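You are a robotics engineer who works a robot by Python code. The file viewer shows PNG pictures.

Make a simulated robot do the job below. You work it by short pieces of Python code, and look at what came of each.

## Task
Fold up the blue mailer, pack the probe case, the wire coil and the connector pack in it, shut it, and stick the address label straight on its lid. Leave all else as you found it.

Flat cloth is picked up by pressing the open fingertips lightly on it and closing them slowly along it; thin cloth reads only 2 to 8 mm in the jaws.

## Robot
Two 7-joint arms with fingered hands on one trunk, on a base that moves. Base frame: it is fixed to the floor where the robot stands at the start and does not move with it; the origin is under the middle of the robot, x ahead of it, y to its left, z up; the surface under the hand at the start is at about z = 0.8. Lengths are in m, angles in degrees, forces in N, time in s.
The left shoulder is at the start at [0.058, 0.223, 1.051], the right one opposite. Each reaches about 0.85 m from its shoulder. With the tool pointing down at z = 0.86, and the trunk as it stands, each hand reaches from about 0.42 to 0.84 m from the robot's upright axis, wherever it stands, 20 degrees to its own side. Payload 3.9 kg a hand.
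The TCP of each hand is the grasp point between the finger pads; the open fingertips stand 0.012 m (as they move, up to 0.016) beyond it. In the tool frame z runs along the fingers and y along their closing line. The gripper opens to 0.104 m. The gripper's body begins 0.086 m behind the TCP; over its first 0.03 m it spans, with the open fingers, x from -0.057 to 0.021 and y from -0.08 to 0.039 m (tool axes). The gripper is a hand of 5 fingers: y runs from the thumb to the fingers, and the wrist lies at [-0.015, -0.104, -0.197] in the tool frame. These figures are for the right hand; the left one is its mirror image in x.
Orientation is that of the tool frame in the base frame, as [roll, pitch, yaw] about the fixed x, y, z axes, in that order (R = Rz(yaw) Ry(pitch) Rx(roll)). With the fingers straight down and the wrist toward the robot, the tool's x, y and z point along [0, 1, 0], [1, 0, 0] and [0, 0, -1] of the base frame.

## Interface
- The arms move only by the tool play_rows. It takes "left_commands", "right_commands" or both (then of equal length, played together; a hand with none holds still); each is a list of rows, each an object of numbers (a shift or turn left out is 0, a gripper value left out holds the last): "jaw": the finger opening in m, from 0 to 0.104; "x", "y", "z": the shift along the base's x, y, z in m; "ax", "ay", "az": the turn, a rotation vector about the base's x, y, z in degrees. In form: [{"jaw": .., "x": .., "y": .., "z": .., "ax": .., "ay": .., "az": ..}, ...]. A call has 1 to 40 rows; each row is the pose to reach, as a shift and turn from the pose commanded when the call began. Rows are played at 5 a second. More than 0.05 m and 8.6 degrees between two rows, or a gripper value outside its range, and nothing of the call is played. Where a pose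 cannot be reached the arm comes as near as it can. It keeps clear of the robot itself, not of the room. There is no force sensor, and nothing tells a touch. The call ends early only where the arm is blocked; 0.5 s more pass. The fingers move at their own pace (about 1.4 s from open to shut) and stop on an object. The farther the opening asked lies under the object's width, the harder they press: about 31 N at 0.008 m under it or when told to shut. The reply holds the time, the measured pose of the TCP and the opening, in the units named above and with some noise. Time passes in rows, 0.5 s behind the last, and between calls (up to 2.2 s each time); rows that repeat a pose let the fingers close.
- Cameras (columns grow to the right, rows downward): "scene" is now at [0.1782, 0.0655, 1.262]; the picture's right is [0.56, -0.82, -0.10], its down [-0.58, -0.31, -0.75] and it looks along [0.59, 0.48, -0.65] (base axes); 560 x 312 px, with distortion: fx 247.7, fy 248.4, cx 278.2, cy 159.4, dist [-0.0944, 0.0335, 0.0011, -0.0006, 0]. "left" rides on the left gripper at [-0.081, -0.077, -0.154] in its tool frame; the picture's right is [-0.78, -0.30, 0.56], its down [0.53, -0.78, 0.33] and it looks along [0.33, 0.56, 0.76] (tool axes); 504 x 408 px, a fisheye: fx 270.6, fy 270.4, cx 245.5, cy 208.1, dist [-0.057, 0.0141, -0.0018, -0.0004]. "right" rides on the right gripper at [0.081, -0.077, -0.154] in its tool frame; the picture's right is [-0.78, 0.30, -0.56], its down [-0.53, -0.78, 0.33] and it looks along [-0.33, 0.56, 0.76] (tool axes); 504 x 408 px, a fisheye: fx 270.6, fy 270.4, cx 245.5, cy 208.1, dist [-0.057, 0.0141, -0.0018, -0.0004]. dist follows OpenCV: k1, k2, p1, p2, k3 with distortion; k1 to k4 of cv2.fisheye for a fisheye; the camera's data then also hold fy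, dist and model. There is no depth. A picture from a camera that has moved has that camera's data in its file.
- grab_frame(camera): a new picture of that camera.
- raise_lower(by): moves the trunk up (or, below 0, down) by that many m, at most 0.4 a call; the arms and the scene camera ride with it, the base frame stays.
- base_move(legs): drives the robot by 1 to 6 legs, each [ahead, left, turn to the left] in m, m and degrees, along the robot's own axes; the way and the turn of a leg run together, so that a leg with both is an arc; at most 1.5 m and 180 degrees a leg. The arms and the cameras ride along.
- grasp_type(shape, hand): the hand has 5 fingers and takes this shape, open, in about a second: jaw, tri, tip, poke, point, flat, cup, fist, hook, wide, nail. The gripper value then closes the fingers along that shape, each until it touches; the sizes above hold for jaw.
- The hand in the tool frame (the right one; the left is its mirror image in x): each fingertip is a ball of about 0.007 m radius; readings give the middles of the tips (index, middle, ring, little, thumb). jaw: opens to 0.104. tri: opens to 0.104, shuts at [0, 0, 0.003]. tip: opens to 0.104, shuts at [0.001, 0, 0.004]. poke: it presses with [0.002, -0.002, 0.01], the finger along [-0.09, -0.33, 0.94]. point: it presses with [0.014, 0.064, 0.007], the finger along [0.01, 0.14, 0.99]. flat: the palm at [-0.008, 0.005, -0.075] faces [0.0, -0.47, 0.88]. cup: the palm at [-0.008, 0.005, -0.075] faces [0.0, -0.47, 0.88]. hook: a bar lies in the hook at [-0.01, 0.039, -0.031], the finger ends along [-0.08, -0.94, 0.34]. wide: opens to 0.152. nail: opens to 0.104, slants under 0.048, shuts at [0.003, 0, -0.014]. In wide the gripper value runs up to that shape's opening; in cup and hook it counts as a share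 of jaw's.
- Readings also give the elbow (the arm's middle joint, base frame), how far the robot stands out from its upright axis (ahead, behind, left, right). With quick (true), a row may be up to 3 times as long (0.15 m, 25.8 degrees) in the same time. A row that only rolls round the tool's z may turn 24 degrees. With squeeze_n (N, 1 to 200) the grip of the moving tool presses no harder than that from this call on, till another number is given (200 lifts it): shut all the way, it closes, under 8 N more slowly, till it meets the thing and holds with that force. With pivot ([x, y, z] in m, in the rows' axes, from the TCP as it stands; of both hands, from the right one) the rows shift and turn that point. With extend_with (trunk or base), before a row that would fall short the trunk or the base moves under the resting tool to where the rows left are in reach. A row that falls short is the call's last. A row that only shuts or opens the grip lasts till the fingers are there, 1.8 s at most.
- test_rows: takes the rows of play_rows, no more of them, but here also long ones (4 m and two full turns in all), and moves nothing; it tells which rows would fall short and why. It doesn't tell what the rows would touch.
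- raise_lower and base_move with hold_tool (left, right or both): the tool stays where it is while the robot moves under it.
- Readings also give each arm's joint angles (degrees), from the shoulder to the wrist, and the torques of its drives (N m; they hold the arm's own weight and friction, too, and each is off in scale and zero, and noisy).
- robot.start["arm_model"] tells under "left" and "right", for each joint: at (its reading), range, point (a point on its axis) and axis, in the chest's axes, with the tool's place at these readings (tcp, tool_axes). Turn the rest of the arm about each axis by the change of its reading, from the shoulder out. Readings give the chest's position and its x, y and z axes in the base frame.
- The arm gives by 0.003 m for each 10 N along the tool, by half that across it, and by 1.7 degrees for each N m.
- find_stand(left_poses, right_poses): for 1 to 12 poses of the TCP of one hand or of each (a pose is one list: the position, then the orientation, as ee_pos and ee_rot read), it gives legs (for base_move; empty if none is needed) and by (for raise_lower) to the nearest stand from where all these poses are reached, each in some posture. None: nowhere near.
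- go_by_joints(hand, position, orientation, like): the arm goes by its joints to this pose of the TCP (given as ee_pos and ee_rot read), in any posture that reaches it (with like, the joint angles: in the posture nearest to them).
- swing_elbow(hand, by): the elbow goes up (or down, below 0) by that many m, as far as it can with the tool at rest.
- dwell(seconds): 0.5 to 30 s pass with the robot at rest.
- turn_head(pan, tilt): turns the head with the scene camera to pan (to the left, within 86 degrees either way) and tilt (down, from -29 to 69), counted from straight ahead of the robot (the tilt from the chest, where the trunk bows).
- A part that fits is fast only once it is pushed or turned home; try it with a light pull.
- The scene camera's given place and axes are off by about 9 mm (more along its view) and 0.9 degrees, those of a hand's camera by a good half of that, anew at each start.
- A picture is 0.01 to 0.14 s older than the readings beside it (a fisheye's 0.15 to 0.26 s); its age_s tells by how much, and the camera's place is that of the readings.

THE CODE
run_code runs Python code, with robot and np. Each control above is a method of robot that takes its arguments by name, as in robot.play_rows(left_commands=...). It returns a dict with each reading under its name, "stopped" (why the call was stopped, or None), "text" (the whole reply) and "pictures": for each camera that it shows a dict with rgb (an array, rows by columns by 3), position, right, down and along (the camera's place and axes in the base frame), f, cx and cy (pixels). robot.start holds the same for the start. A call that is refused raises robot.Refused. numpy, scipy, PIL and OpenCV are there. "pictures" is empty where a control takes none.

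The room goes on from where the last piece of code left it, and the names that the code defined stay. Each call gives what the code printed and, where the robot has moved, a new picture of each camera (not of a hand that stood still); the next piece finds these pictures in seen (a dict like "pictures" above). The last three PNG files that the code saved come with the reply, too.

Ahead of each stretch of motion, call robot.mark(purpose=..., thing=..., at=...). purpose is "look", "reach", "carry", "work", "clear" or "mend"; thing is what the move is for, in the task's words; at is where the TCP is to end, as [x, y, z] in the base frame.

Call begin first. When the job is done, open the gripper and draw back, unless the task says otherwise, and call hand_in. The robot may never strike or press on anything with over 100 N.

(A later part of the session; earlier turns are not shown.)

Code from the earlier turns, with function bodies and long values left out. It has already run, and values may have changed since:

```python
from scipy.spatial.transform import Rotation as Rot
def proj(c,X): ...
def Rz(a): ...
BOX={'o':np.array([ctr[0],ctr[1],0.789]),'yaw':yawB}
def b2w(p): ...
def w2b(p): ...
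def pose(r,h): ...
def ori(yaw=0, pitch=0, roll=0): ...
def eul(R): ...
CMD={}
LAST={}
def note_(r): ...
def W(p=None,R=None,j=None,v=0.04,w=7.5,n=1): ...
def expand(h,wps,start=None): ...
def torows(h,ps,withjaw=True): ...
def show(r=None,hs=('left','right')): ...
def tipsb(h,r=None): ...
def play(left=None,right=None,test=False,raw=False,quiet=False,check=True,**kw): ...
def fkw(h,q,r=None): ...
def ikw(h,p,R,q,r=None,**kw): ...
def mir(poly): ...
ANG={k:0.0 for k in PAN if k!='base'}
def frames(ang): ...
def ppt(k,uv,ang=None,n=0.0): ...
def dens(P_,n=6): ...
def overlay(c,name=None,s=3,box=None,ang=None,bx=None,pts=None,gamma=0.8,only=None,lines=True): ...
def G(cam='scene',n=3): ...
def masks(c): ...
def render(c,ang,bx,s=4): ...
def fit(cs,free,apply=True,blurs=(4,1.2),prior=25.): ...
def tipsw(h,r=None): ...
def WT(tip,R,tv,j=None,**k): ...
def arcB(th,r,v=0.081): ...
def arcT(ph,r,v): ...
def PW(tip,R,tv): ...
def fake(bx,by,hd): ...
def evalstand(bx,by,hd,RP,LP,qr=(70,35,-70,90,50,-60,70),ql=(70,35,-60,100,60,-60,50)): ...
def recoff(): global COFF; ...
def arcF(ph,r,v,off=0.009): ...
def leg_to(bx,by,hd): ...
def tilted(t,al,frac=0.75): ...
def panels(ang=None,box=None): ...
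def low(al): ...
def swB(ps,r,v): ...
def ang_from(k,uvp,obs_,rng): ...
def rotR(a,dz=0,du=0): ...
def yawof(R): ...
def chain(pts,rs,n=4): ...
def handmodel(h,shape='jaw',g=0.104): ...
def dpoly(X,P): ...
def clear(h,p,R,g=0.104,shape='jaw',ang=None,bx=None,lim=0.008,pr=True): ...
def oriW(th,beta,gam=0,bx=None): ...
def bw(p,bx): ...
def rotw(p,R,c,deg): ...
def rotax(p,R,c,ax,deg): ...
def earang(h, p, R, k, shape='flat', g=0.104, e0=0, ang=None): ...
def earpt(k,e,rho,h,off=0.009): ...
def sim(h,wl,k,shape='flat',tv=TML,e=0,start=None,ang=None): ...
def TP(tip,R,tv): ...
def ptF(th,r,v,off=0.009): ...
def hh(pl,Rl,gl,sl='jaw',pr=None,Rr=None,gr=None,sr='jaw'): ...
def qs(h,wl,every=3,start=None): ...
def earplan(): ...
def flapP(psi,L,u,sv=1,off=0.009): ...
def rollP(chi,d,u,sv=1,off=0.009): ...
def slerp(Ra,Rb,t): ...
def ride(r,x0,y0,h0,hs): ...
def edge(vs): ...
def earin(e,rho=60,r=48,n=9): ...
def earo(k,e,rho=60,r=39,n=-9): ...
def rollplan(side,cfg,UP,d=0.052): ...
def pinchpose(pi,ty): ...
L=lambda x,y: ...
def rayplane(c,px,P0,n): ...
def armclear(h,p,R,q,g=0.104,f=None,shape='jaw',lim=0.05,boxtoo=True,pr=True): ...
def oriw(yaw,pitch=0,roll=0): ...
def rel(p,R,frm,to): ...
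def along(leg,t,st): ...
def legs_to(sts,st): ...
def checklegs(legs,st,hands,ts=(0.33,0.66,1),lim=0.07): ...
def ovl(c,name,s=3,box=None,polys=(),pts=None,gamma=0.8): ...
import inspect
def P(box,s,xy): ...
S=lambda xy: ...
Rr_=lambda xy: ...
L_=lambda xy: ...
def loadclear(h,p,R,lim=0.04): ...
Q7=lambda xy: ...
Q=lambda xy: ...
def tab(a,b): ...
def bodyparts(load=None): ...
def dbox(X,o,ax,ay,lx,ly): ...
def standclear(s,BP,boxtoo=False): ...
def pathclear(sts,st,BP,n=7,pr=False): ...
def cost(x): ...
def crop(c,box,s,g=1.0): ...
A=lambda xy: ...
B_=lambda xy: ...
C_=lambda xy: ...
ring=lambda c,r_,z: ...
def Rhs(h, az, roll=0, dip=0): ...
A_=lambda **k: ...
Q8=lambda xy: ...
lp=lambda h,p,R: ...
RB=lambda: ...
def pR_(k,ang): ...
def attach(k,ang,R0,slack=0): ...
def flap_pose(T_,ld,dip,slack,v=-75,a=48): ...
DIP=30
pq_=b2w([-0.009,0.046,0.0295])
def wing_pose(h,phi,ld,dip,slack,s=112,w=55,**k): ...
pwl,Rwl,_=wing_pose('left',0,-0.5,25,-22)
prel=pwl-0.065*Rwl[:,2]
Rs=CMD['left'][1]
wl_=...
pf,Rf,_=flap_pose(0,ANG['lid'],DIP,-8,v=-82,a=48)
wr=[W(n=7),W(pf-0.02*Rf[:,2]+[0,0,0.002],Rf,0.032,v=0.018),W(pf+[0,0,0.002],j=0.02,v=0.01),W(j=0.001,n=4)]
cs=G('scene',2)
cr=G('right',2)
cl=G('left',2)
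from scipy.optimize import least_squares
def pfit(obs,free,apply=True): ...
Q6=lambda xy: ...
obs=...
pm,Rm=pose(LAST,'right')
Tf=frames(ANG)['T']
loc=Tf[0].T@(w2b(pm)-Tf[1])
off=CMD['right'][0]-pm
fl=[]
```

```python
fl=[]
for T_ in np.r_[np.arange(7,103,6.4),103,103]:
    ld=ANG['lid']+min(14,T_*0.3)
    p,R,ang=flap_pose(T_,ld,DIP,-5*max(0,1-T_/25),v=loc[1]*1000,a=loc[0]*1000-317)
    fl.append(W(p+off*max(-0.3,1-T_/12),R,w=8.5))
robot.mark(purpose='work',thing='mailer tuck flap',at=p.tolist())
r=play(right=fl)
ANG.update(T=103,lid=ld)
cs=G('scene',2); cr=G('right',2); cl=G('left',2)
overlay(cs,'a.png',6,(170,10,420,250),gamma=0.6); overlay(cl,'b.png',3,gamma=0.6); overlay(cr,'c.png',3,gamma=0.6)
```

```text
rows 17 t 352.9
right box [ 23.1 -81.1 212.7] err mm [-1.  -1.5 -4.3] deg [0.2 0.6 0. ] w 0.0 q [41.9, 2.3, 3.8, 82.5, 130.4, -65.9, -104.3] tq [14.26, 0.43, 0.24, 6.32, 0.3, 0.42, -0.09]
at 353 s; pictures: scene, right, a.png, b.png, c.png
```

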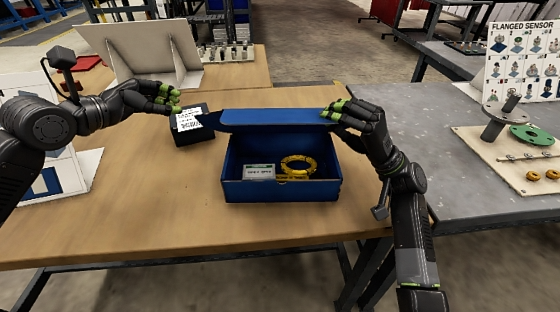

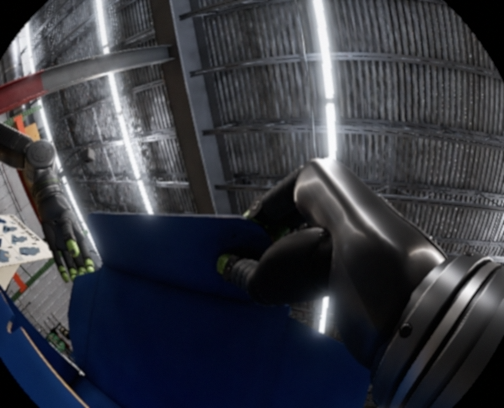

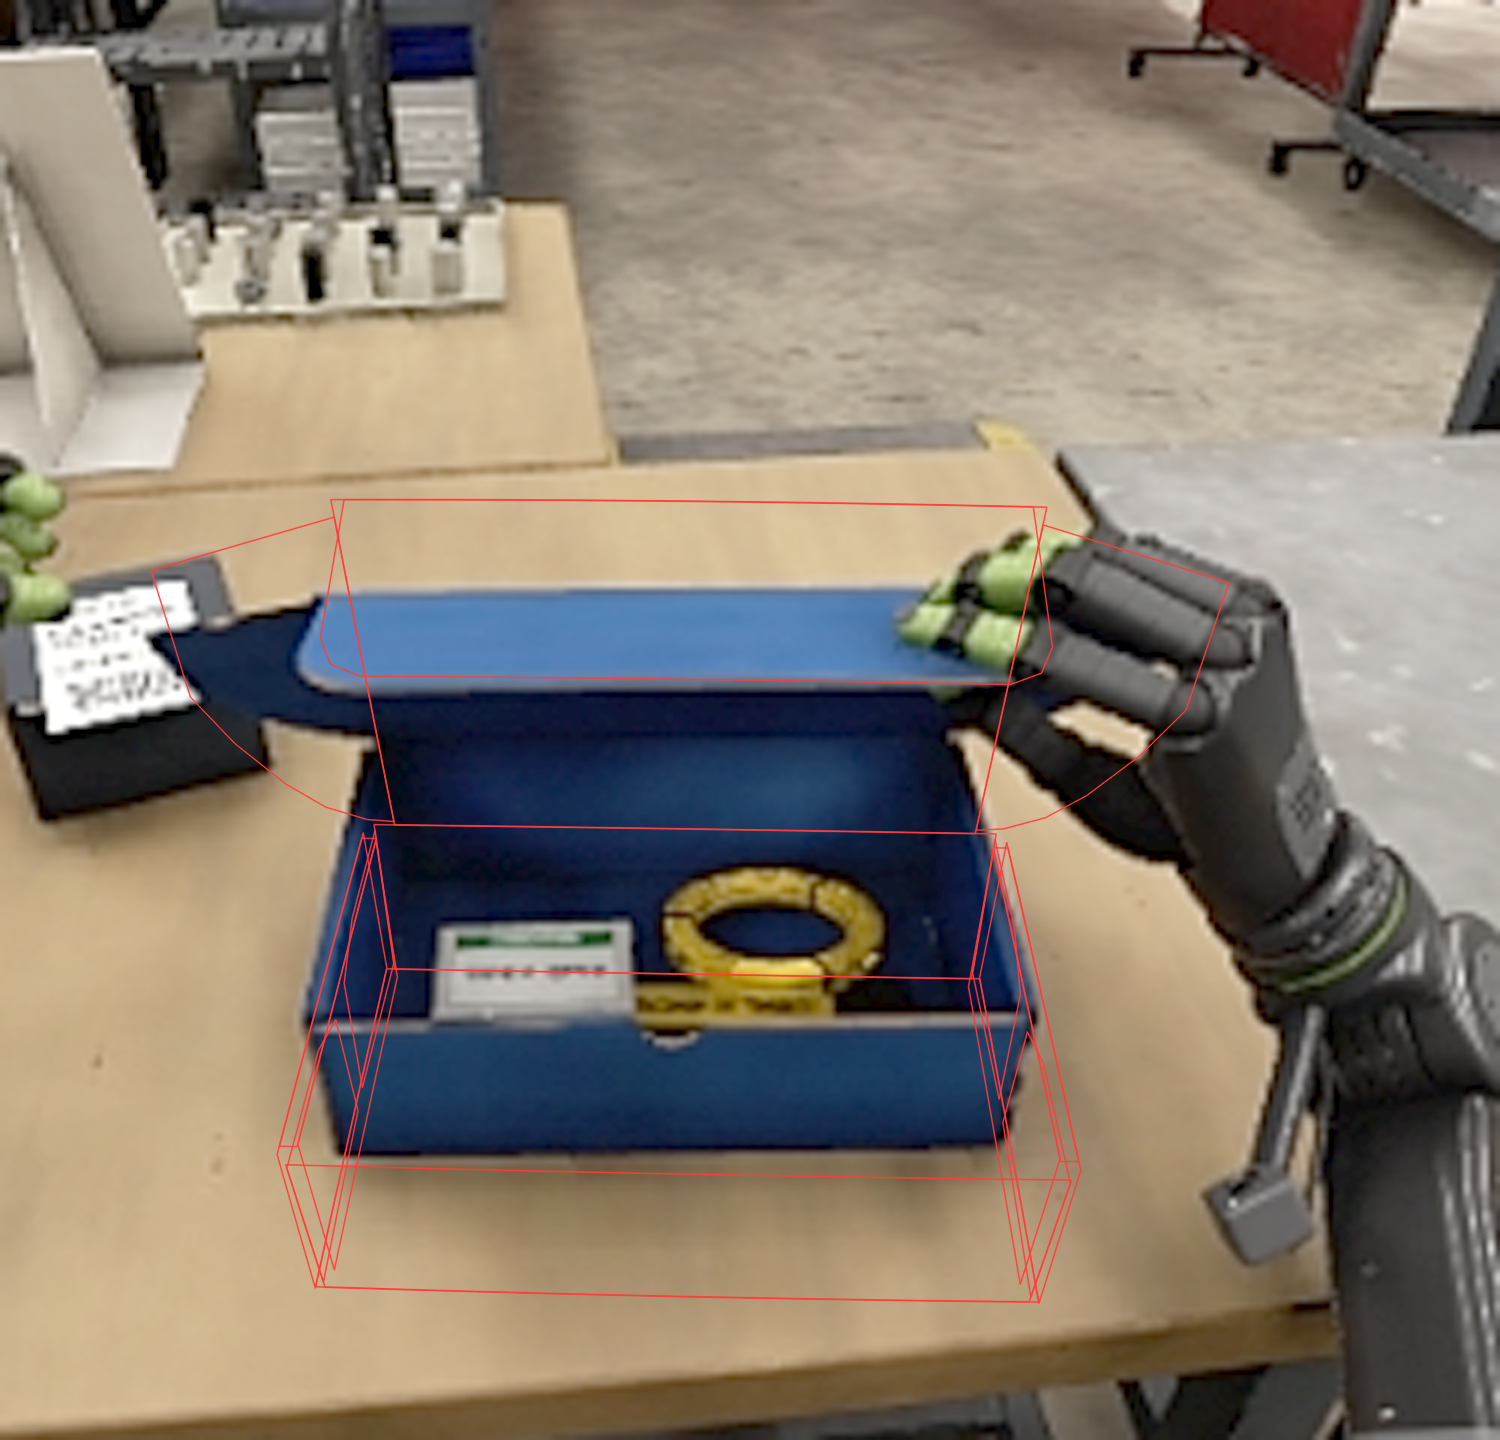

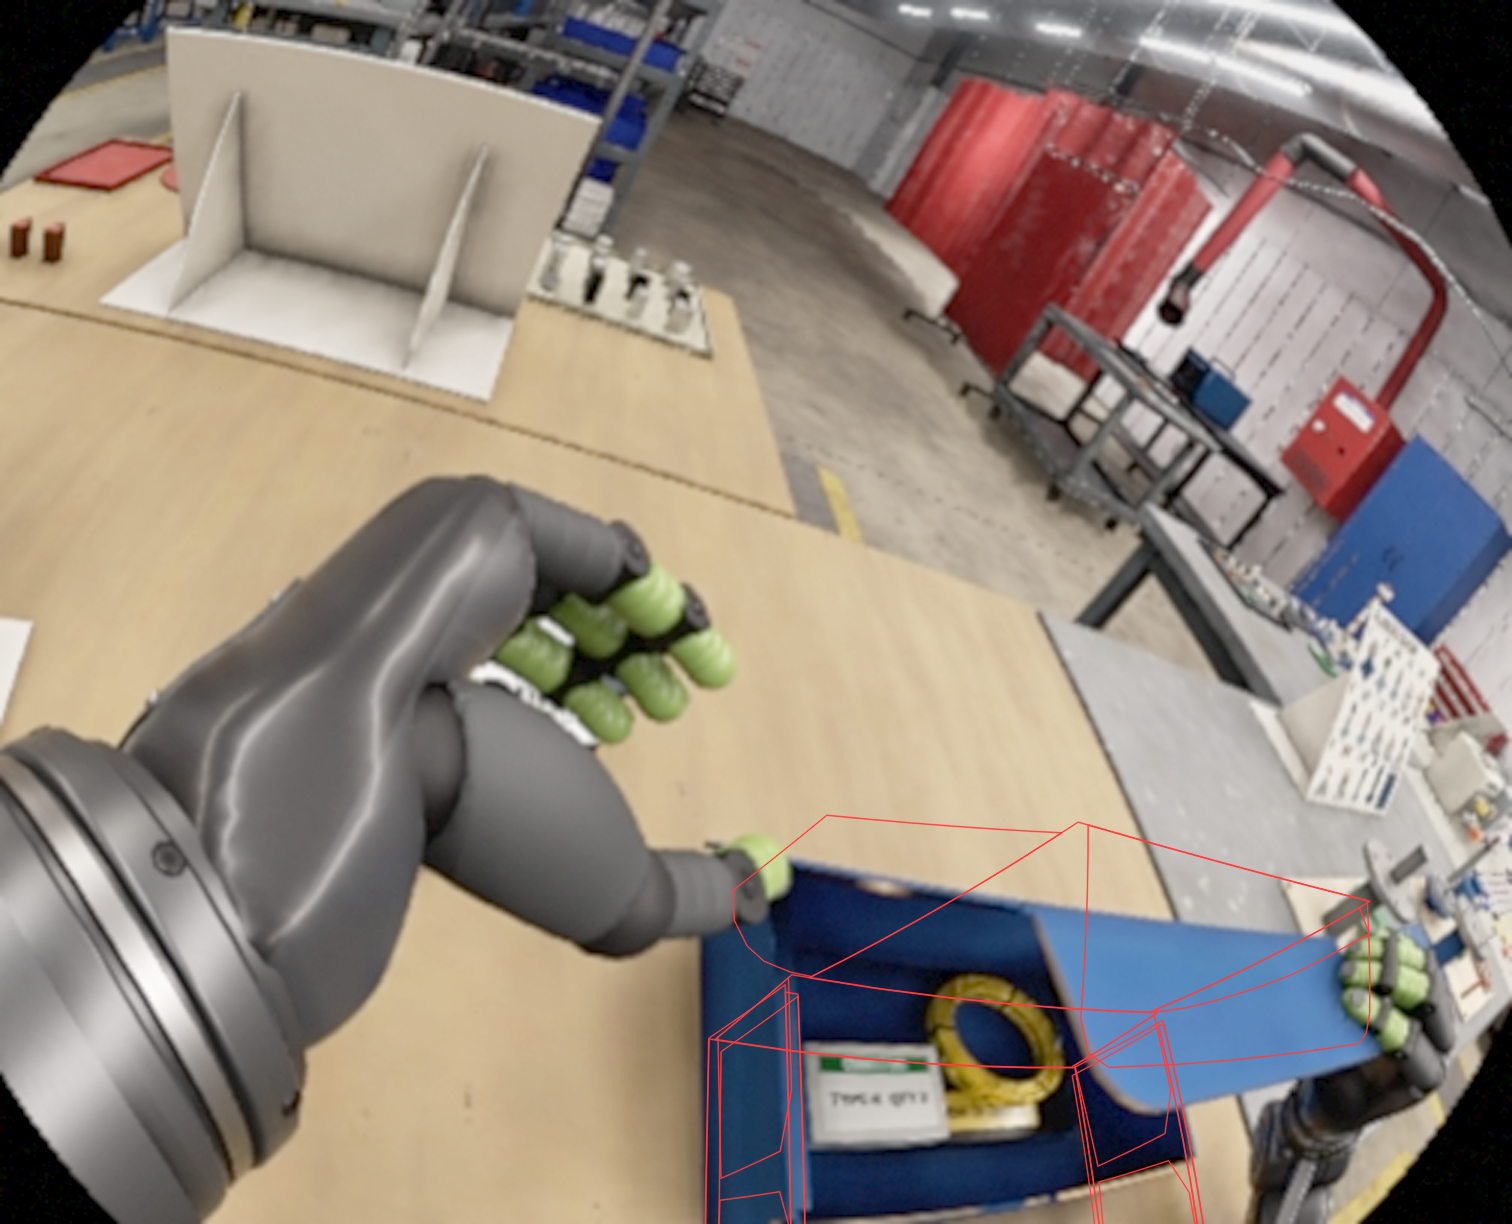

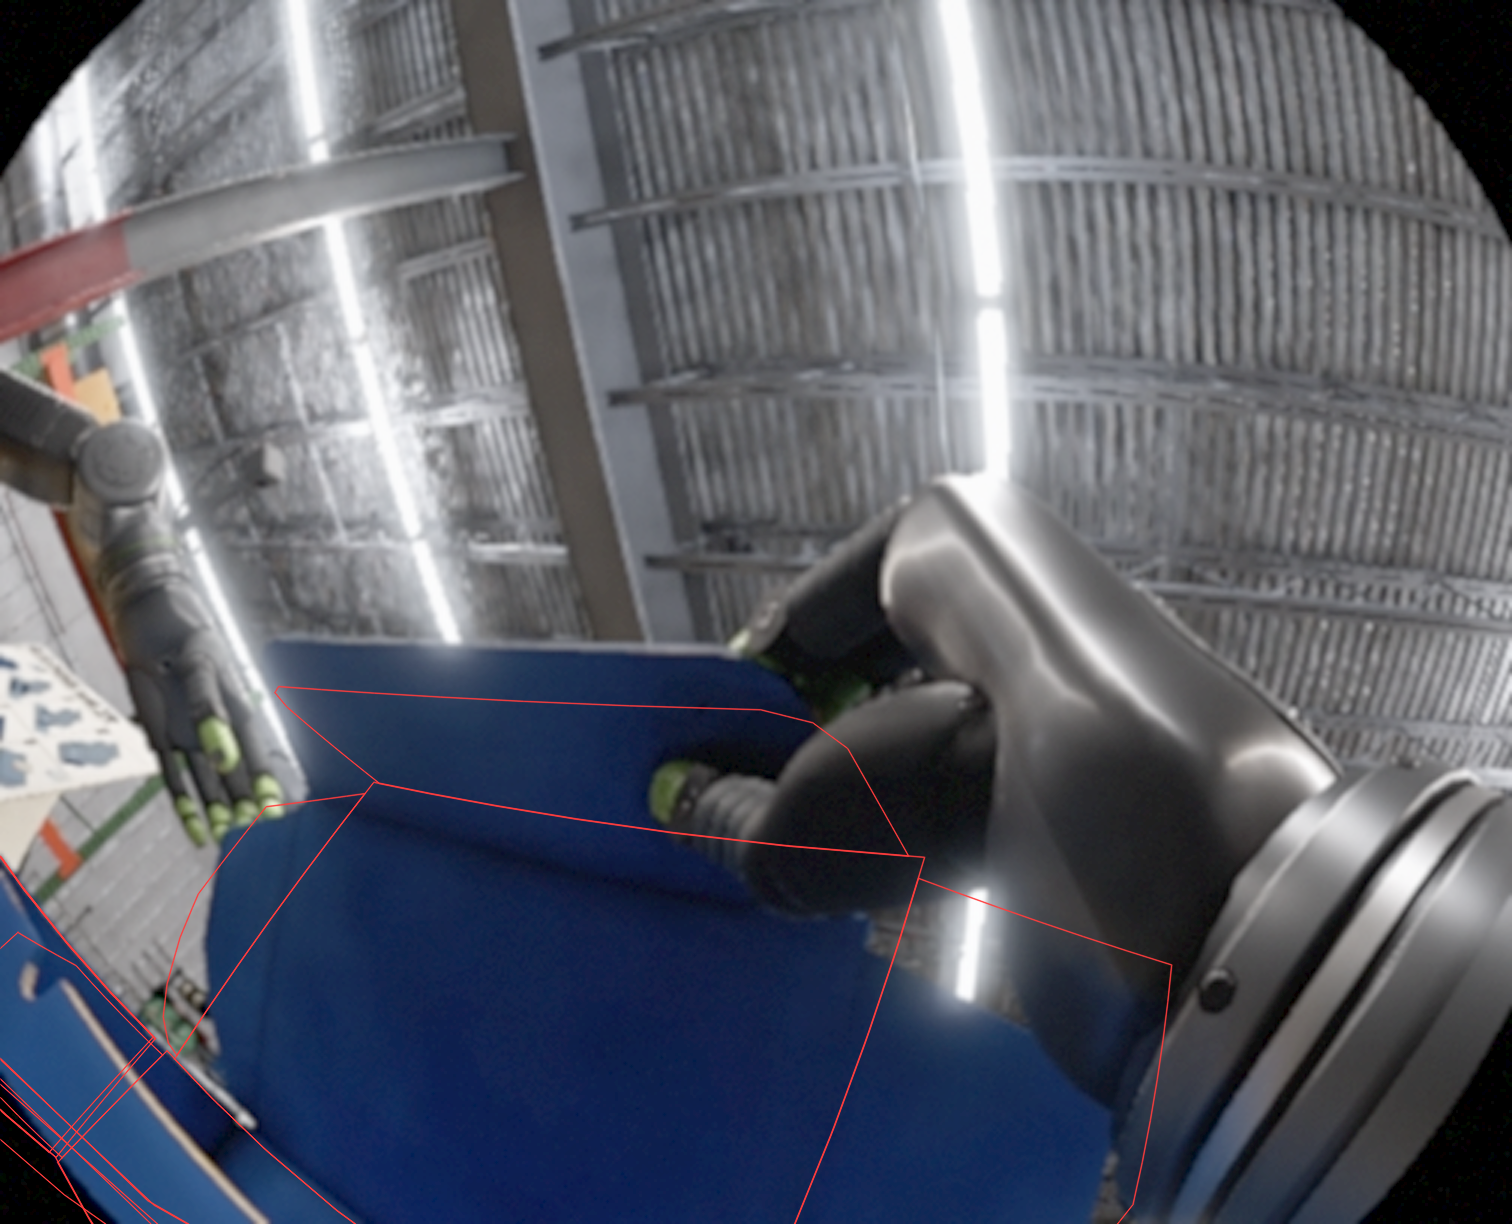

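```python
BOX['o'][0]+=0.06; ANG.update(T=50,lid=40)
obs=[(cs,Q6((337,1153)),'base',(-82,131)),(cs,Q6((1003,1142)),'base',(-82,-131)),(cs,Q6((145,635)),'wL',(288,188)),(cs,Q6((316,596)),'lid',(317,119)),(cs,Q6((672,1025)),'F',(-159,0)),(cs,Q6((355,690)),'T',(389.5,95)),(cs,Q6((370,736)),'B',(160,125)),
(cl,Q((1032,908)),'T',(317,114.5)),(cl,Q((1150,1110)),'T',(389.5,95)),(cr,Q((868,915)),'lid',(317,-119)),(cr,Q((1030,1030)),'wR',(288,-188))]
pfit(obs[:-1],['x','y','yaw','lid','T'])
overlay(cs,'a.png',6,(170,60,420,250),gamma=0.6); overlay(cl,'b.png',3,gamma=0.6); overlay(cr,'c.png',3,gamma=0.6)
pm,Rm=pose(LAST,'right'); Tf=frames(ANG)['T']; loc=Tf[0].T@(w2b(pm)-Tf[1]); print('pinch in flap',(loc*1000).round(1),(pR_('T',ANG).T@Rm).round(2))
```

```text
pfit {'lid': 39.3, 'T': 45.6} [0.4297 0.0643 0.8   ] 1.33 res [-0.1, 1.9, 0.4, 2.4, -0.1, -0.5, 0.3, -0.3, 0.1, 1.6, -0.3, -1.1, 1.8, 1.3, -2.3, 0.7, -0.8, -0.2, 0.9, 1.7]
pinch in flap [356.1 -85.4   0.4] [[ 0.74  0.48 -0.47]
 [ 0.53  0.01  0.85]
 [ 0.41 -0.88 -0.25]]
at 353 s; pictures: a.png, b.png, c.png
```

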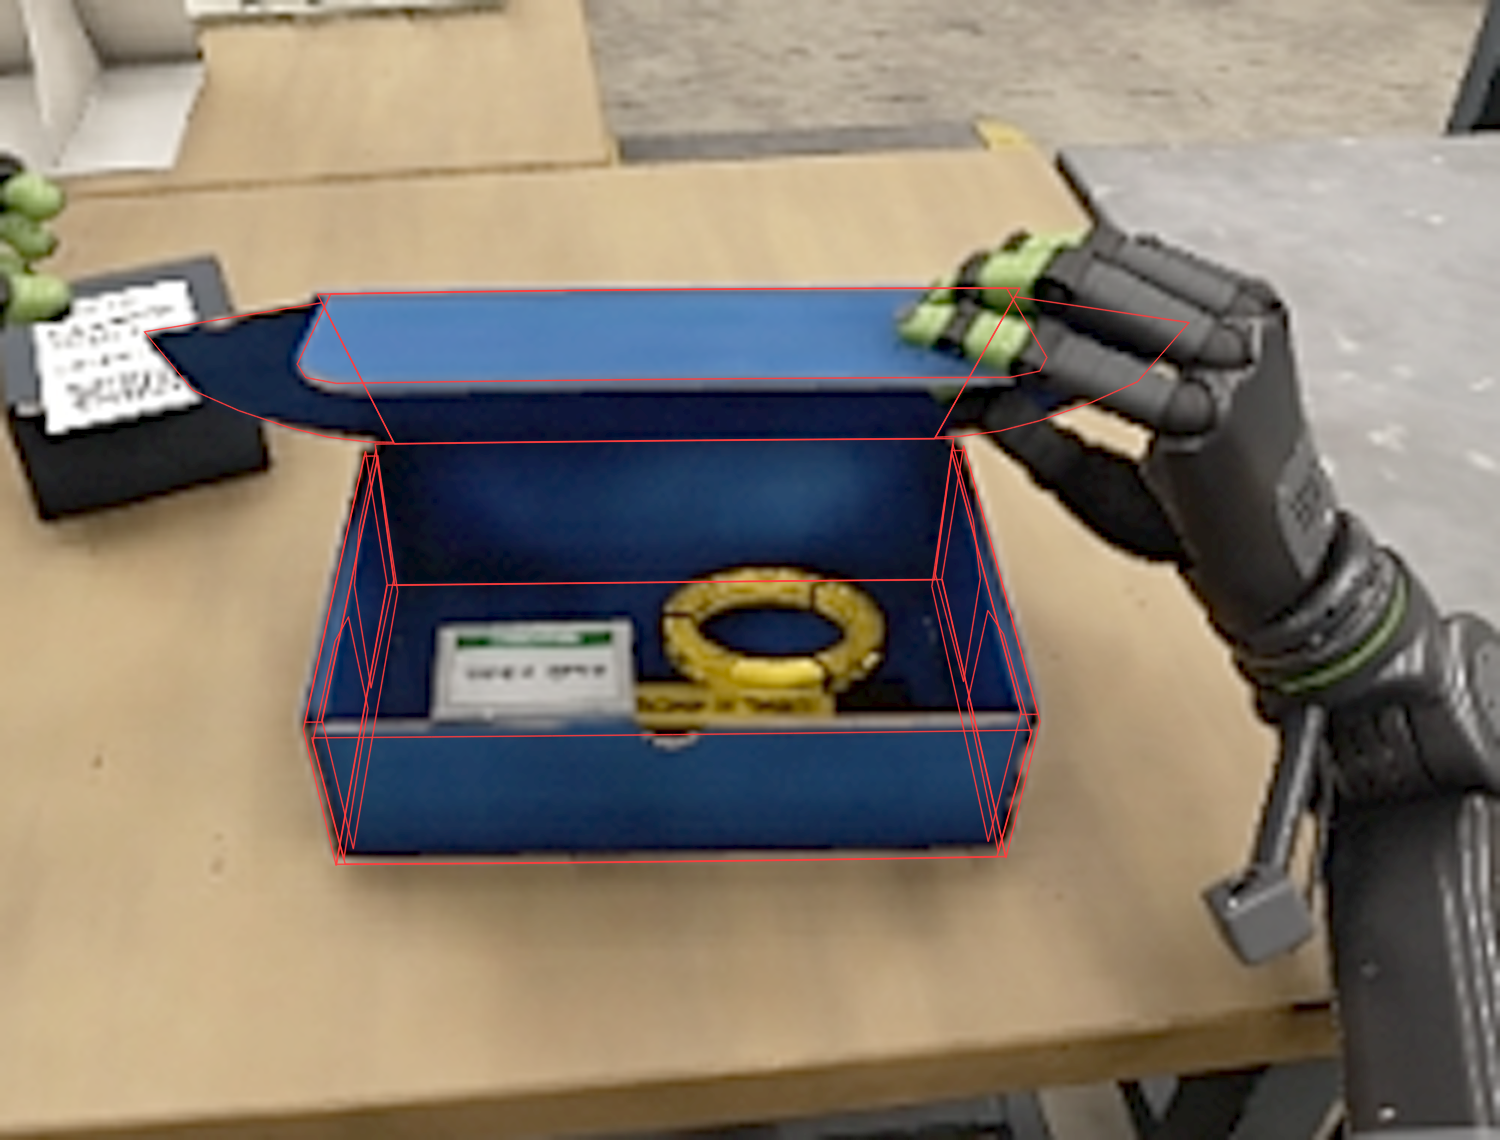

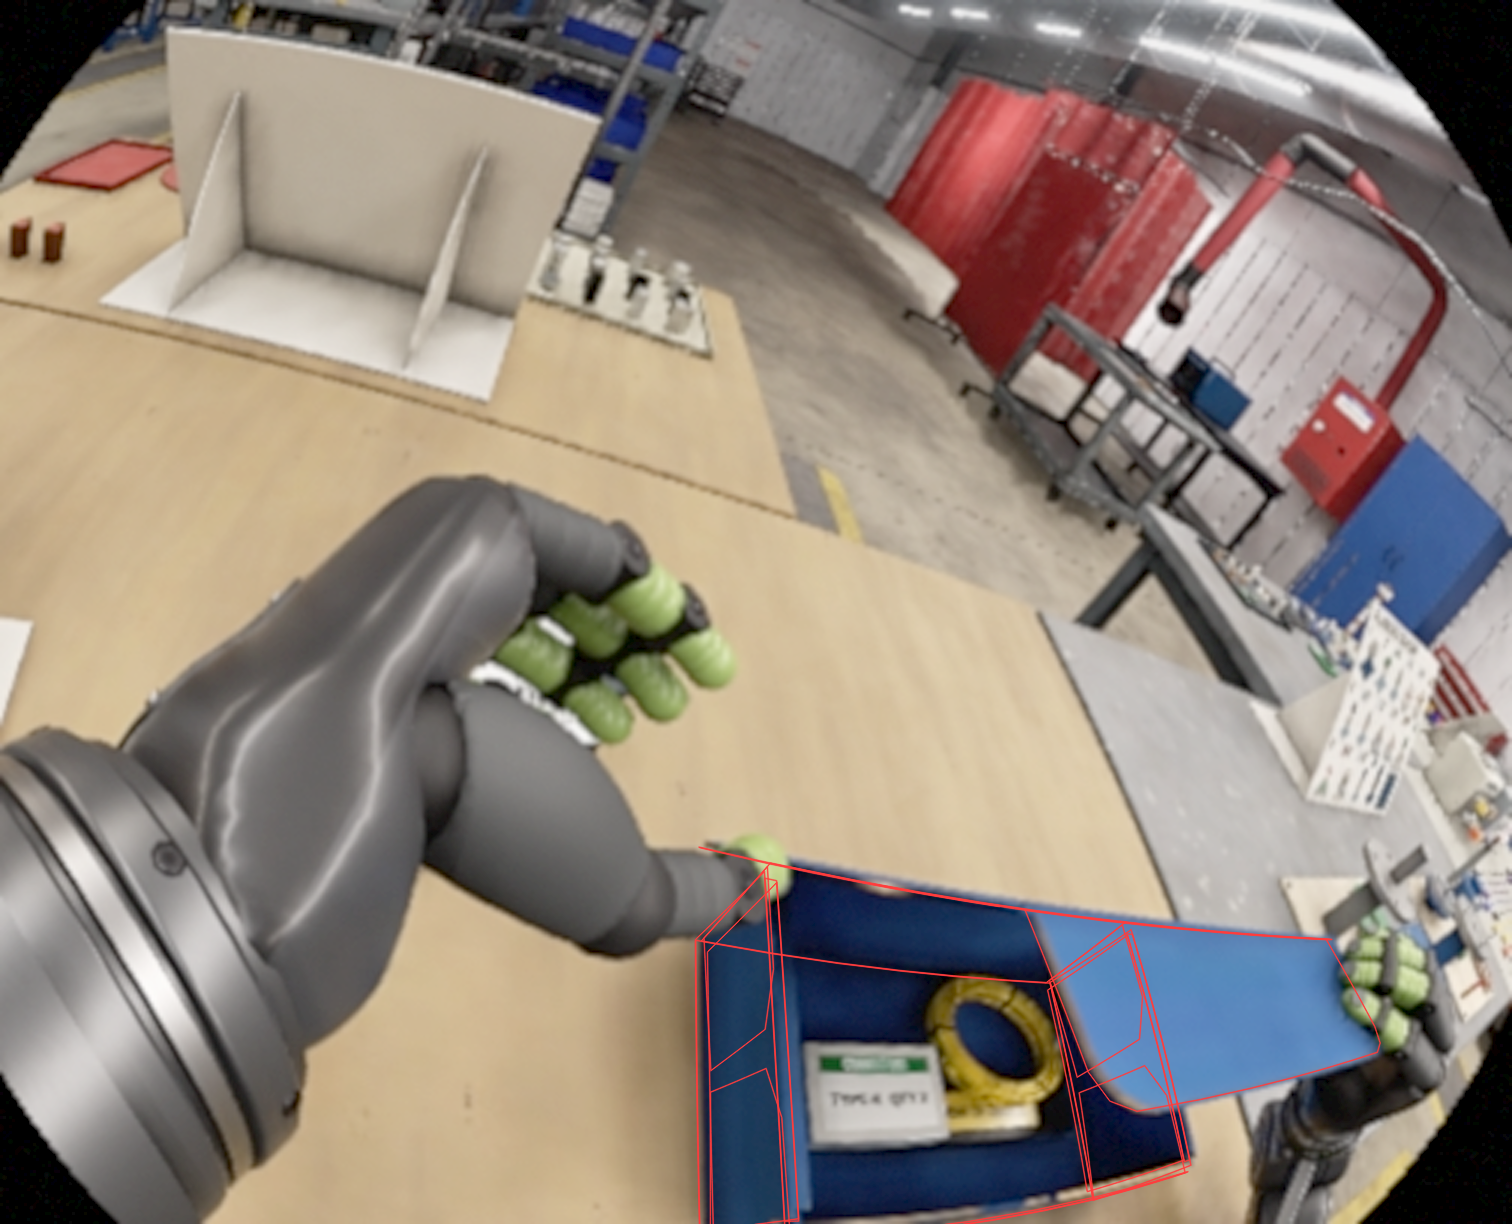

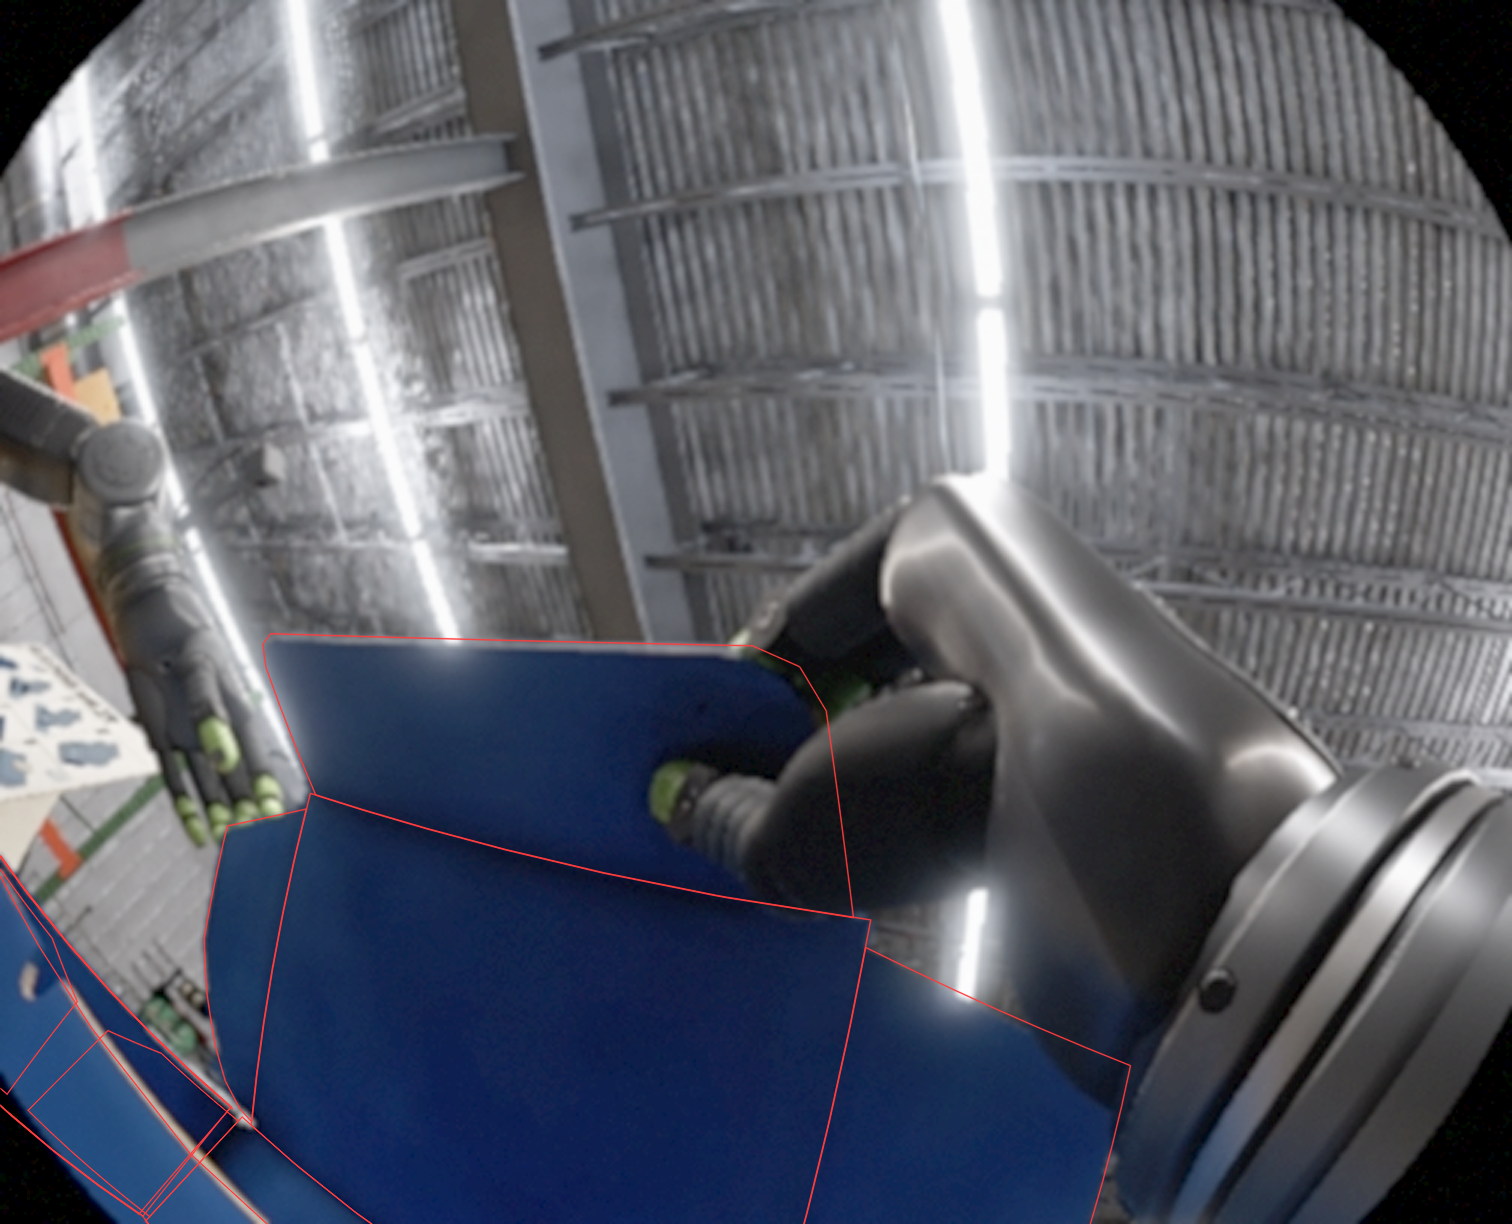

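```python
pfit(obs[:-1],['x','y','yaw','lid','T','pit'],apply=False)
def tipvec(h,i,g):
    S_=handmodel(h,'jaw',g); return S_[['index','middle','ring','little','thumb'][i]][-1][:3]
gL=0.05; Rh=ori(-35,15,0); ti=tipvec('left',0,gL)
def at_tip(tipb,R,tv): return b2w(tipb)-R@tv
ph=at_tip([-0.066,-0.035,0.056],Rh,ti)
Rs=CMD['left'][1]
wl_=[W(b2w([-0.07,0.215,0.195]),slerp(Rs,Rh,0.25),0.045),W(b2w([-0.125,0.13,0.15]),slerp(Rs,Rh,0.6),gL),W(ph+RB()@[-0.03,0.03,0.058],slerp(Rs,Rh,0.9)),W(ph+RB()@[-0.002,0,0.035],Rh,v=0.025),W(ph,v=0.02)]
pr_,Rr2,gr=CMD['right']
for i,a in enumerate(expand('left',wl_)):
    o=clear('left',*a,lim=0.02,pr=False); print(i,hh(a[0],a[1],a[2],'jaw',pr_,Rr2,0.003),o)
qs('left',wl_,4)
p,R,ang=flap_pose(116,6,DIP,0,v=-85,a=39); print(w2b(p),np.degrees(Rot.from_matrix(R@Rr2.T).as_rotvec()).round(1))
clear('right',p,Rr2,0.003,ang=ang,lim=0.025); print(hh(ph+RB()@[-0.012,0,0],Rh,gL,'jaw',p,Rr2,0.003))
```

```text
pfit {'lid': 39.3, 'T': 45.6, 'pit': 0.0} [0.4297 0.0643 0.8   ] 1.33 res [-0.1, 1.9, 0.4, 2.4, -0.1, -0.5, 0.3, -0.3, 0.1, 1.6, -0.3, -1.1, 1.8, 1.3, -2.3, 0.7, -0.8, -0.2, 0.9, 1.7]
0 0.276 []
1 0.276 []
2 0.278 []
3 0.255 []
4 0.234 []
5 0.214 []
6 0.197 []
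7 0.17 []
8 0.143 []
9 0.116 [('little', 'T', 15), ('palm', 'T', 17)]
10 0.094 [('little', 'T', 18), ('palm', 'T', 19)]
11 0.081 [('index', 'F', 17), ('middle', 'F', 19)]
12 0.07 [('index', 'F', 14)]
13 0.079 [('index', 'F', 10)]
14 0.089 [('index', 'F', 10)]
0 [ 61.  57. -31. 105.  71. -46.  69.] 0.0
4 [ 61.  64. -36. 123.  67. -50.  60.] 0.0
8 [ 77.  49. -58. 127.  52. -63.  58.] 0.0
12 [ 86.  31. -73. 113.  45. -66.  49.] 0.0
14 [ 80.  30. -73. 113.  40. -65.  48.] 0.0
[ 0.0485 -0.085   0.2172] [ 0.  -7.8  2.2]
   index-T:0 middle-lid:18 middle-T:-2 ring-lid:7 ring-wR:17 ring-T:-3 little-lid:3 little-wR:5 little-T:0 thumb-lid:23 thumb-T:1
0.115
at 353 s; pictures: none, as the robot has not moved
```

```python
ph=at_tip([-0.062,-0.035,0.056],Rh,ti)
wl_=[W(b2w([-0.07,0.215,0.195]),slerp(Rs,Rh,0.25),0.045),W(b2w([-0.128,0.13,0.148]),slerp(Rs,Rh,0.6),gL),W(ph+RB()@[-0.036,0.03,0.054],slerp(Rs,Rh,0.9)),W(ph+RB()@[-0.002,0,0.036],Rh,v=0.025),W(ph,v=0.02)]
for i,a in enumerate(expand('left',wl_)):
    o=clear('left',*a,lim=0.016,pr=False)
    if o: print(i,o)
robot.mark(purpose='mend',thing='hold the mailer by its front wall',at=ph.tolist())
r=play(left=wl_)
cs=G('scene',2); cr=G('right',2); cl=G('left',2)
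overlay(cs,'a.png',6,(170,60,420,250),gamma=0.6); overlay(cl,'b.png',3,gamma=0.6); print(tipsb('left'))
```

```text
13 [('index', 'F', 14)]
14 [('index', 'F', 14)]
rows 15 t 357.1
left box [-86.2 -14.9  48.3] err mm [-1.7 -3.  -2.3] deg [ 0.4 -0.1  0.3] w 0.0494 q [71.2, 26.9, -62.5, 112.3, 35.4, -70.2, 40.2] tq [14.98, -0.33, 6.04, 3.02, -0.67, 0.65, -0.03]
[[-0.0642 -0.0382  0.0528]
 [-0.0538 -0.0241  0.0529]
 [-0.0451 -0.0087  0.0565]
 [-0.0371  0.0033  0.0695]
 [-0.1115  0.0025  0.0372]]
at 357 s; pictures: scene, left, a.png, b.png
```

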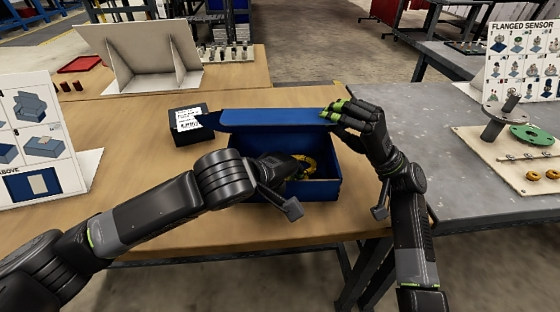

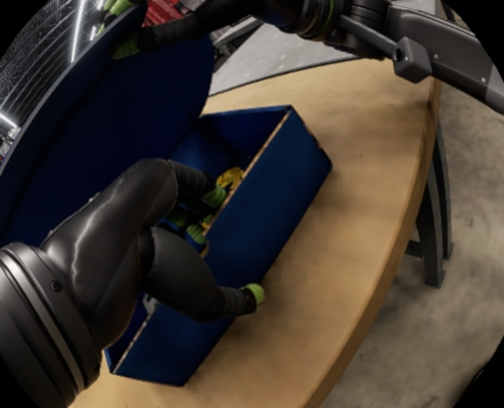

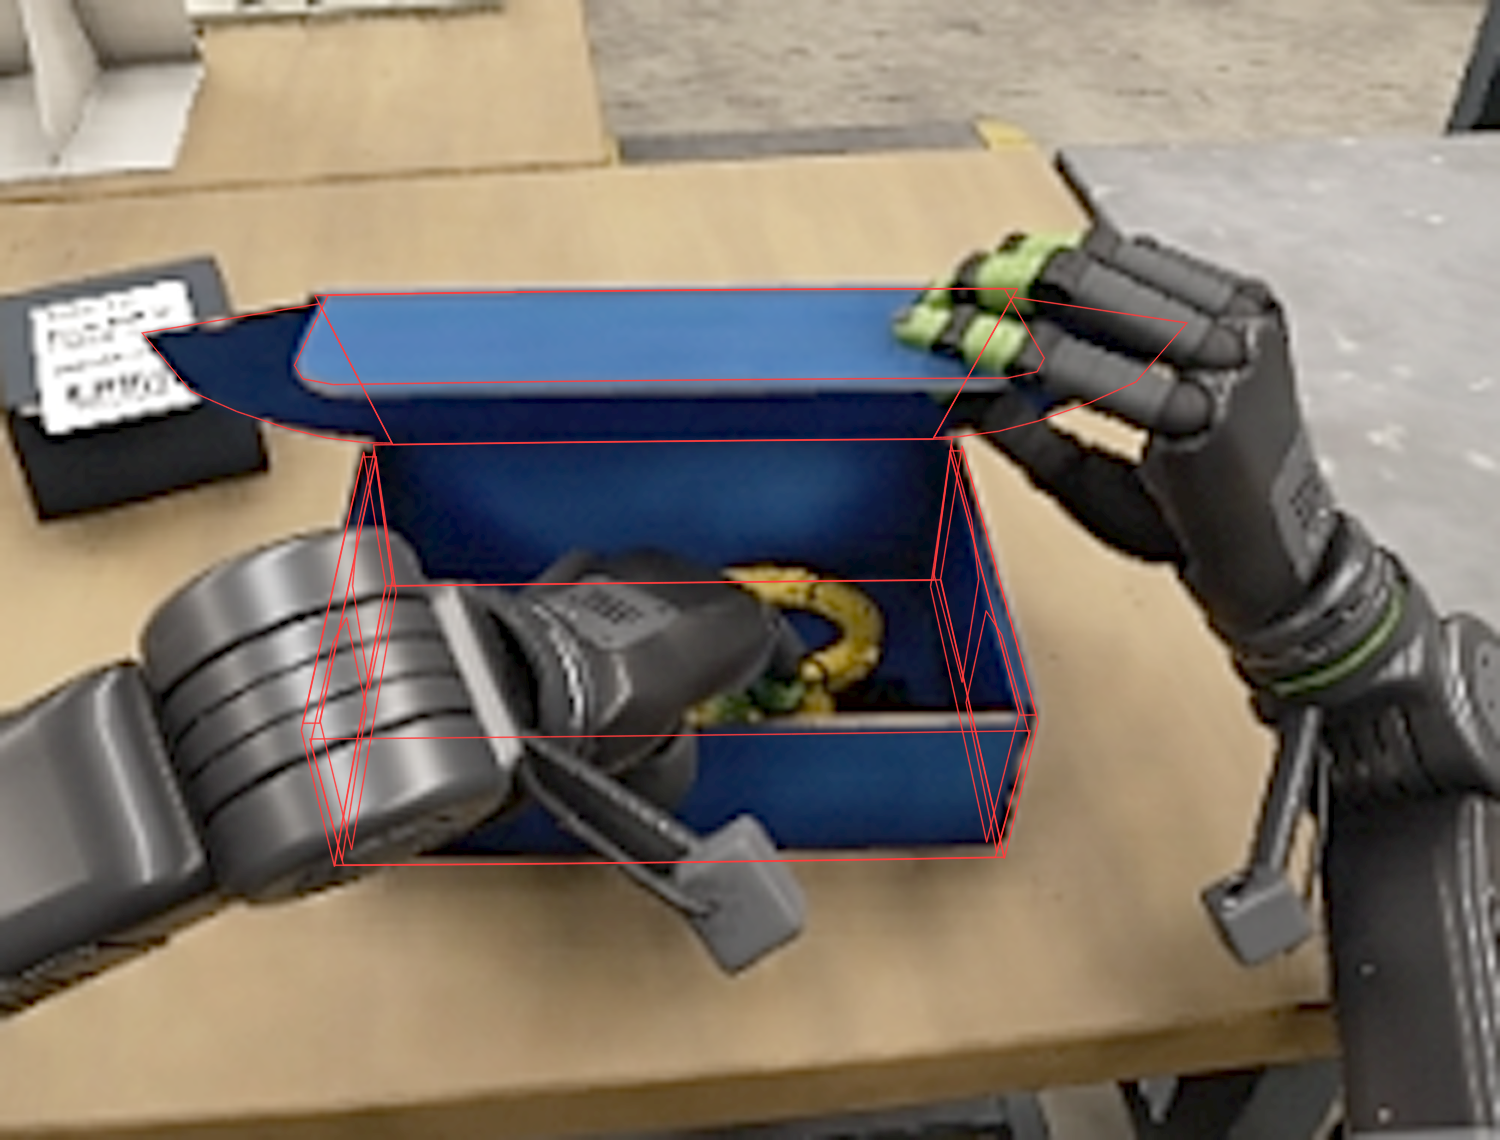

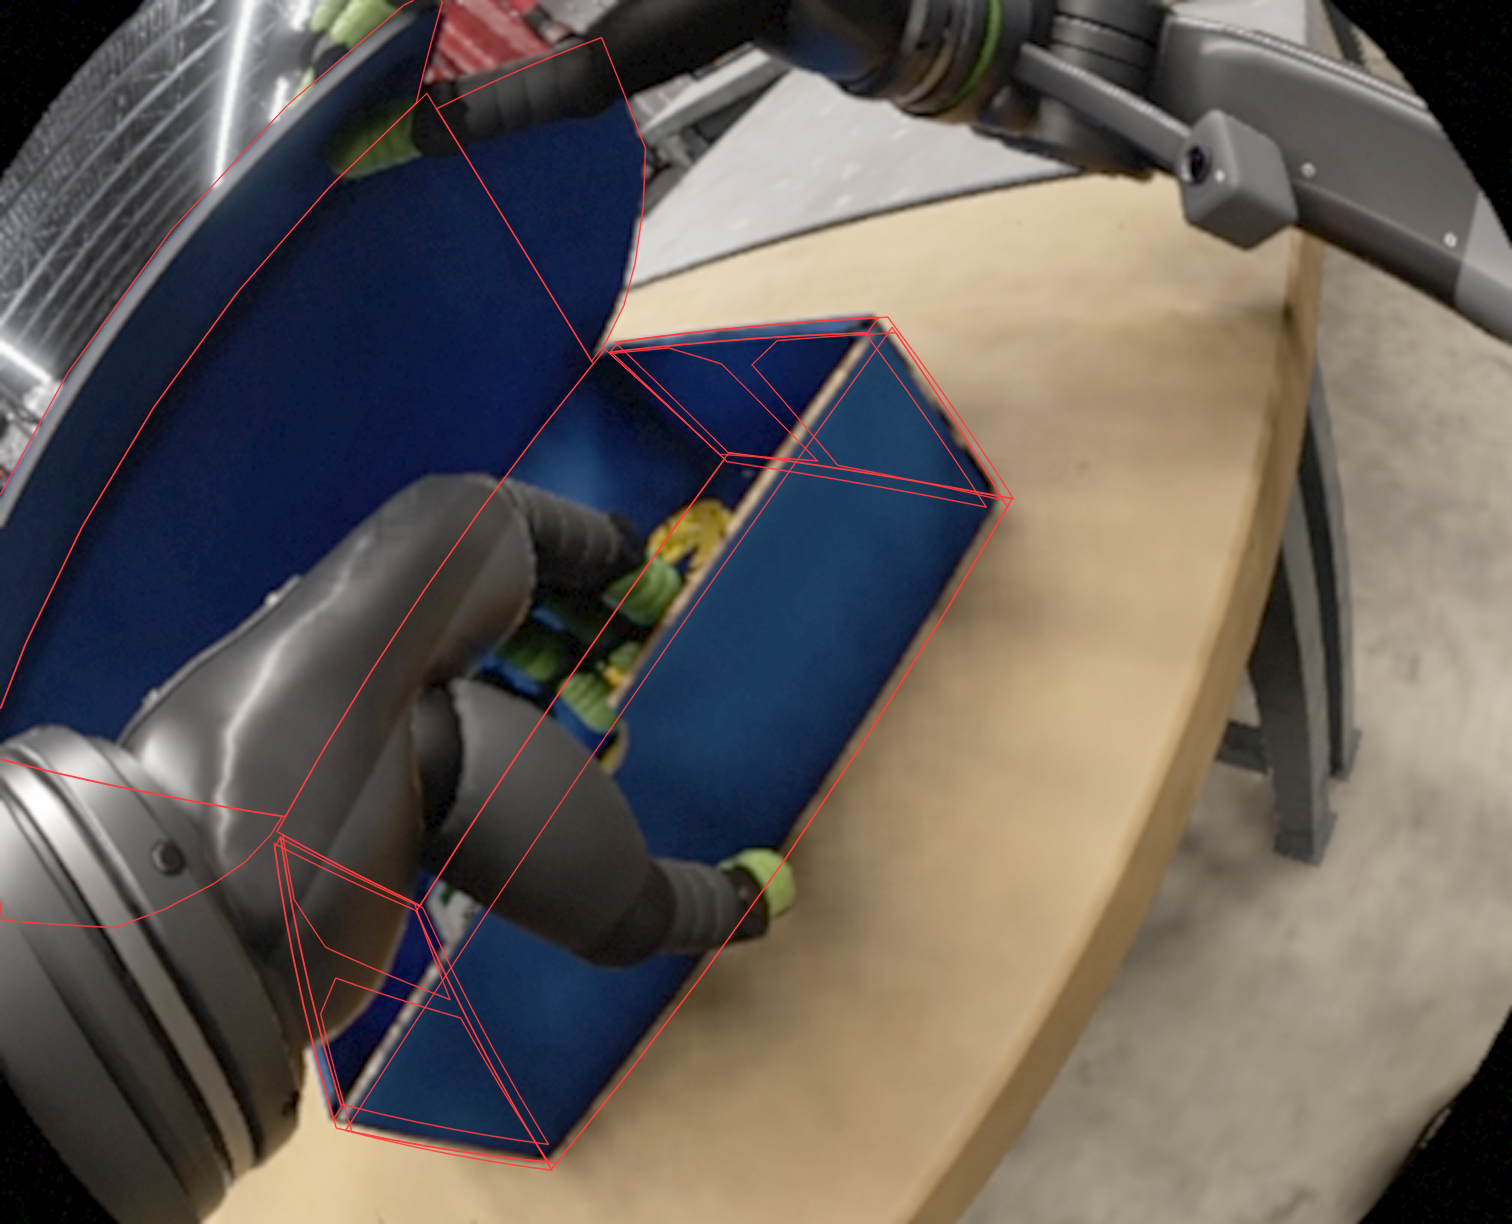

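```python
obs2=obs[:-1]+[(cl,Q((1000,495)),'base',(-82,-131)),(cl,Q((550,1158)),'base',(-82,131)),(cl,Q((872,318)),'F',(-159,-127.5)),(cl,Q((335,1120)),'F',(-159,127.5))]
pfit(obs2,['x','y','yaw','lid','T','B','F'])
pm,Rm=pose(LAST,'right'); Tf=frames(ANG)['T']; loc=Tf[0].T@(w2b(pm)-Tf[1]); print('pinch in flap',(loc*1000).round(1))
print(tipsb('left')[0],ppt('F',(-82-54,-38)))
off=CMD['right'][0]-pm; print(off)
gap=tipsb('left')[0][0]-0.0085-ppt('F',(-82-54,-38))[0]; print('gap',gap)
PULL=0.022; n=10; a0=dict(ANG); wr=[W()]; pl0=CMD['left'][0]; wl_=[W(pl0+RB()@[-gap,0,0])]
for k in range(1,n+1):
    t=k/n; ang=A_(T=a0['T']+(116-a0['T'])*t,lid=a0['lid']+(6-a0['lid'])*t,B=a0['B']+(87-a0['B'])*t)
    p=b2w(ppt('T',loc[:2]*1000,ang)-[PULL*t,0,0]); wr.append(W(p+off*(1-0.5*t)))
    wl_.append(W(pl0+RB()@[-gap-PULL*t,0,0]))
print([(w2b(w_['p'])*1000).round(1).tolist() for w_ in wr[1::3]])
_=play(left=wl_,right=wr,test=True)
```

```text
pfit {'lid': 33.2, 'T': 47.7, 'B': 91.0, 'F': 87.9} [0.4345 0.0647 0.8   ] 1.78 res [0.3, 0.6, 0.2, 0.5, -0.6, -0.6, -0.0, -0.8, 0.3, -0.5, -0.2, -1.0, 1.3, 2.0, -1.1, 0.6, -0.2, 0.7, 1.5, 0.7, -0.4, 0.0, -1.0, 0.9, 0.6, 2.9, 2.3, -1.2]
pinch in flap [356.4 -85.3   1.6]
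[-0.0693 -0.0379  0.0528] [-0.0839 -0.038   0.0552]
[0.0009 0.0015 0.0045]
gap 0.006163430551163432
[[-40.0, -83.9, 220.4], [-22.0, -84.1, 223.5], [-1.0, -84.3, 222.9], [22.4, -84.6, 218.5]]
11 rows: every row is in reach
left fingertips at the last pose, as now bent (base frame): [[0.339, 0.026, 0.852], [0.349, 0.04, 0.853], [0.357, 0.055, 0.857], [0.365, 0.068, 0.869], [0.29, 0.066, 0.837]]
right fingertips at the last pose, as now bent (base frame): [[0.452, -0.012, 1.02], [0.466, -0.023, 1.021], [0.479, -0.035, 1.022], [0.486, -0.052, 1.026], [0.459, -0.017, 1.008]]
at 357 s; pictures: scene
```

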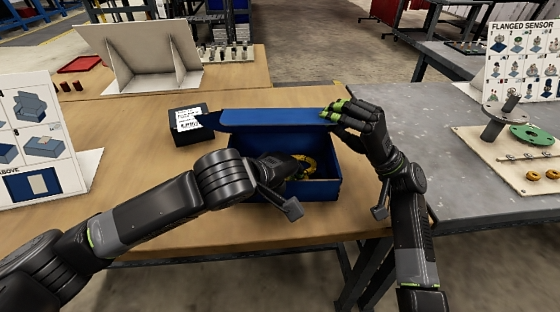

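```python
robot.mark(purpose='work',thing='mailer tuck flap',at=wr[-1]['p'].tolist())
r=play(left=wl_,right=wr)
BOX['o']=BOX['o']+RB()@[-PULL,0,0]; ANG.update(ang)
cs=G('scene',2); cr=G('right',2); cl=G('left',2)
overlay(cs,'a.png',6,(170,60,420,250),gamma=0.6); overlay(cl,'b.png',3,gamma=0.6); overlay(cr,'c.png',3,gamma=0.6); print(tipsb('left'))
```

```text
rows 11 t 359.8
left box [-116.1  -12.8   48.4] err mm [ 1.5 -1.3 -2.2] deg [ 0.2 -0.4  0.7] w 0.051 q [70.5, 27.9, -63.6, 117.7, 33.3, -73.1, 44.2] tq [11.42, 0.04, 4.15, 4.94, 0.73, -0.21, -0.21]
right box [ 19.4 -82.  220.1] err mm [-3.   2.5  1.6] deg [-0.1 -1.1 -0.1] w 0.0 q [55.2, 1.9, 3.9, 61.0, 131.7, -72.5, -112.4] tq [10.88, 4.17, 1.01, 2.28, -0.65, 1.58, 0.19]
[[-0.0689 -0.0386  0.0533]
 [-0.0617 -0.022   0.0532]
 [-0.053  -0.0066  0.0568]
 [-0.0451  0.0054  0.0698]
 [-0.1194  0.0046  0.0372]]
at 360 s; pictures: scene, right, left, a.png, b.png, c.png
```

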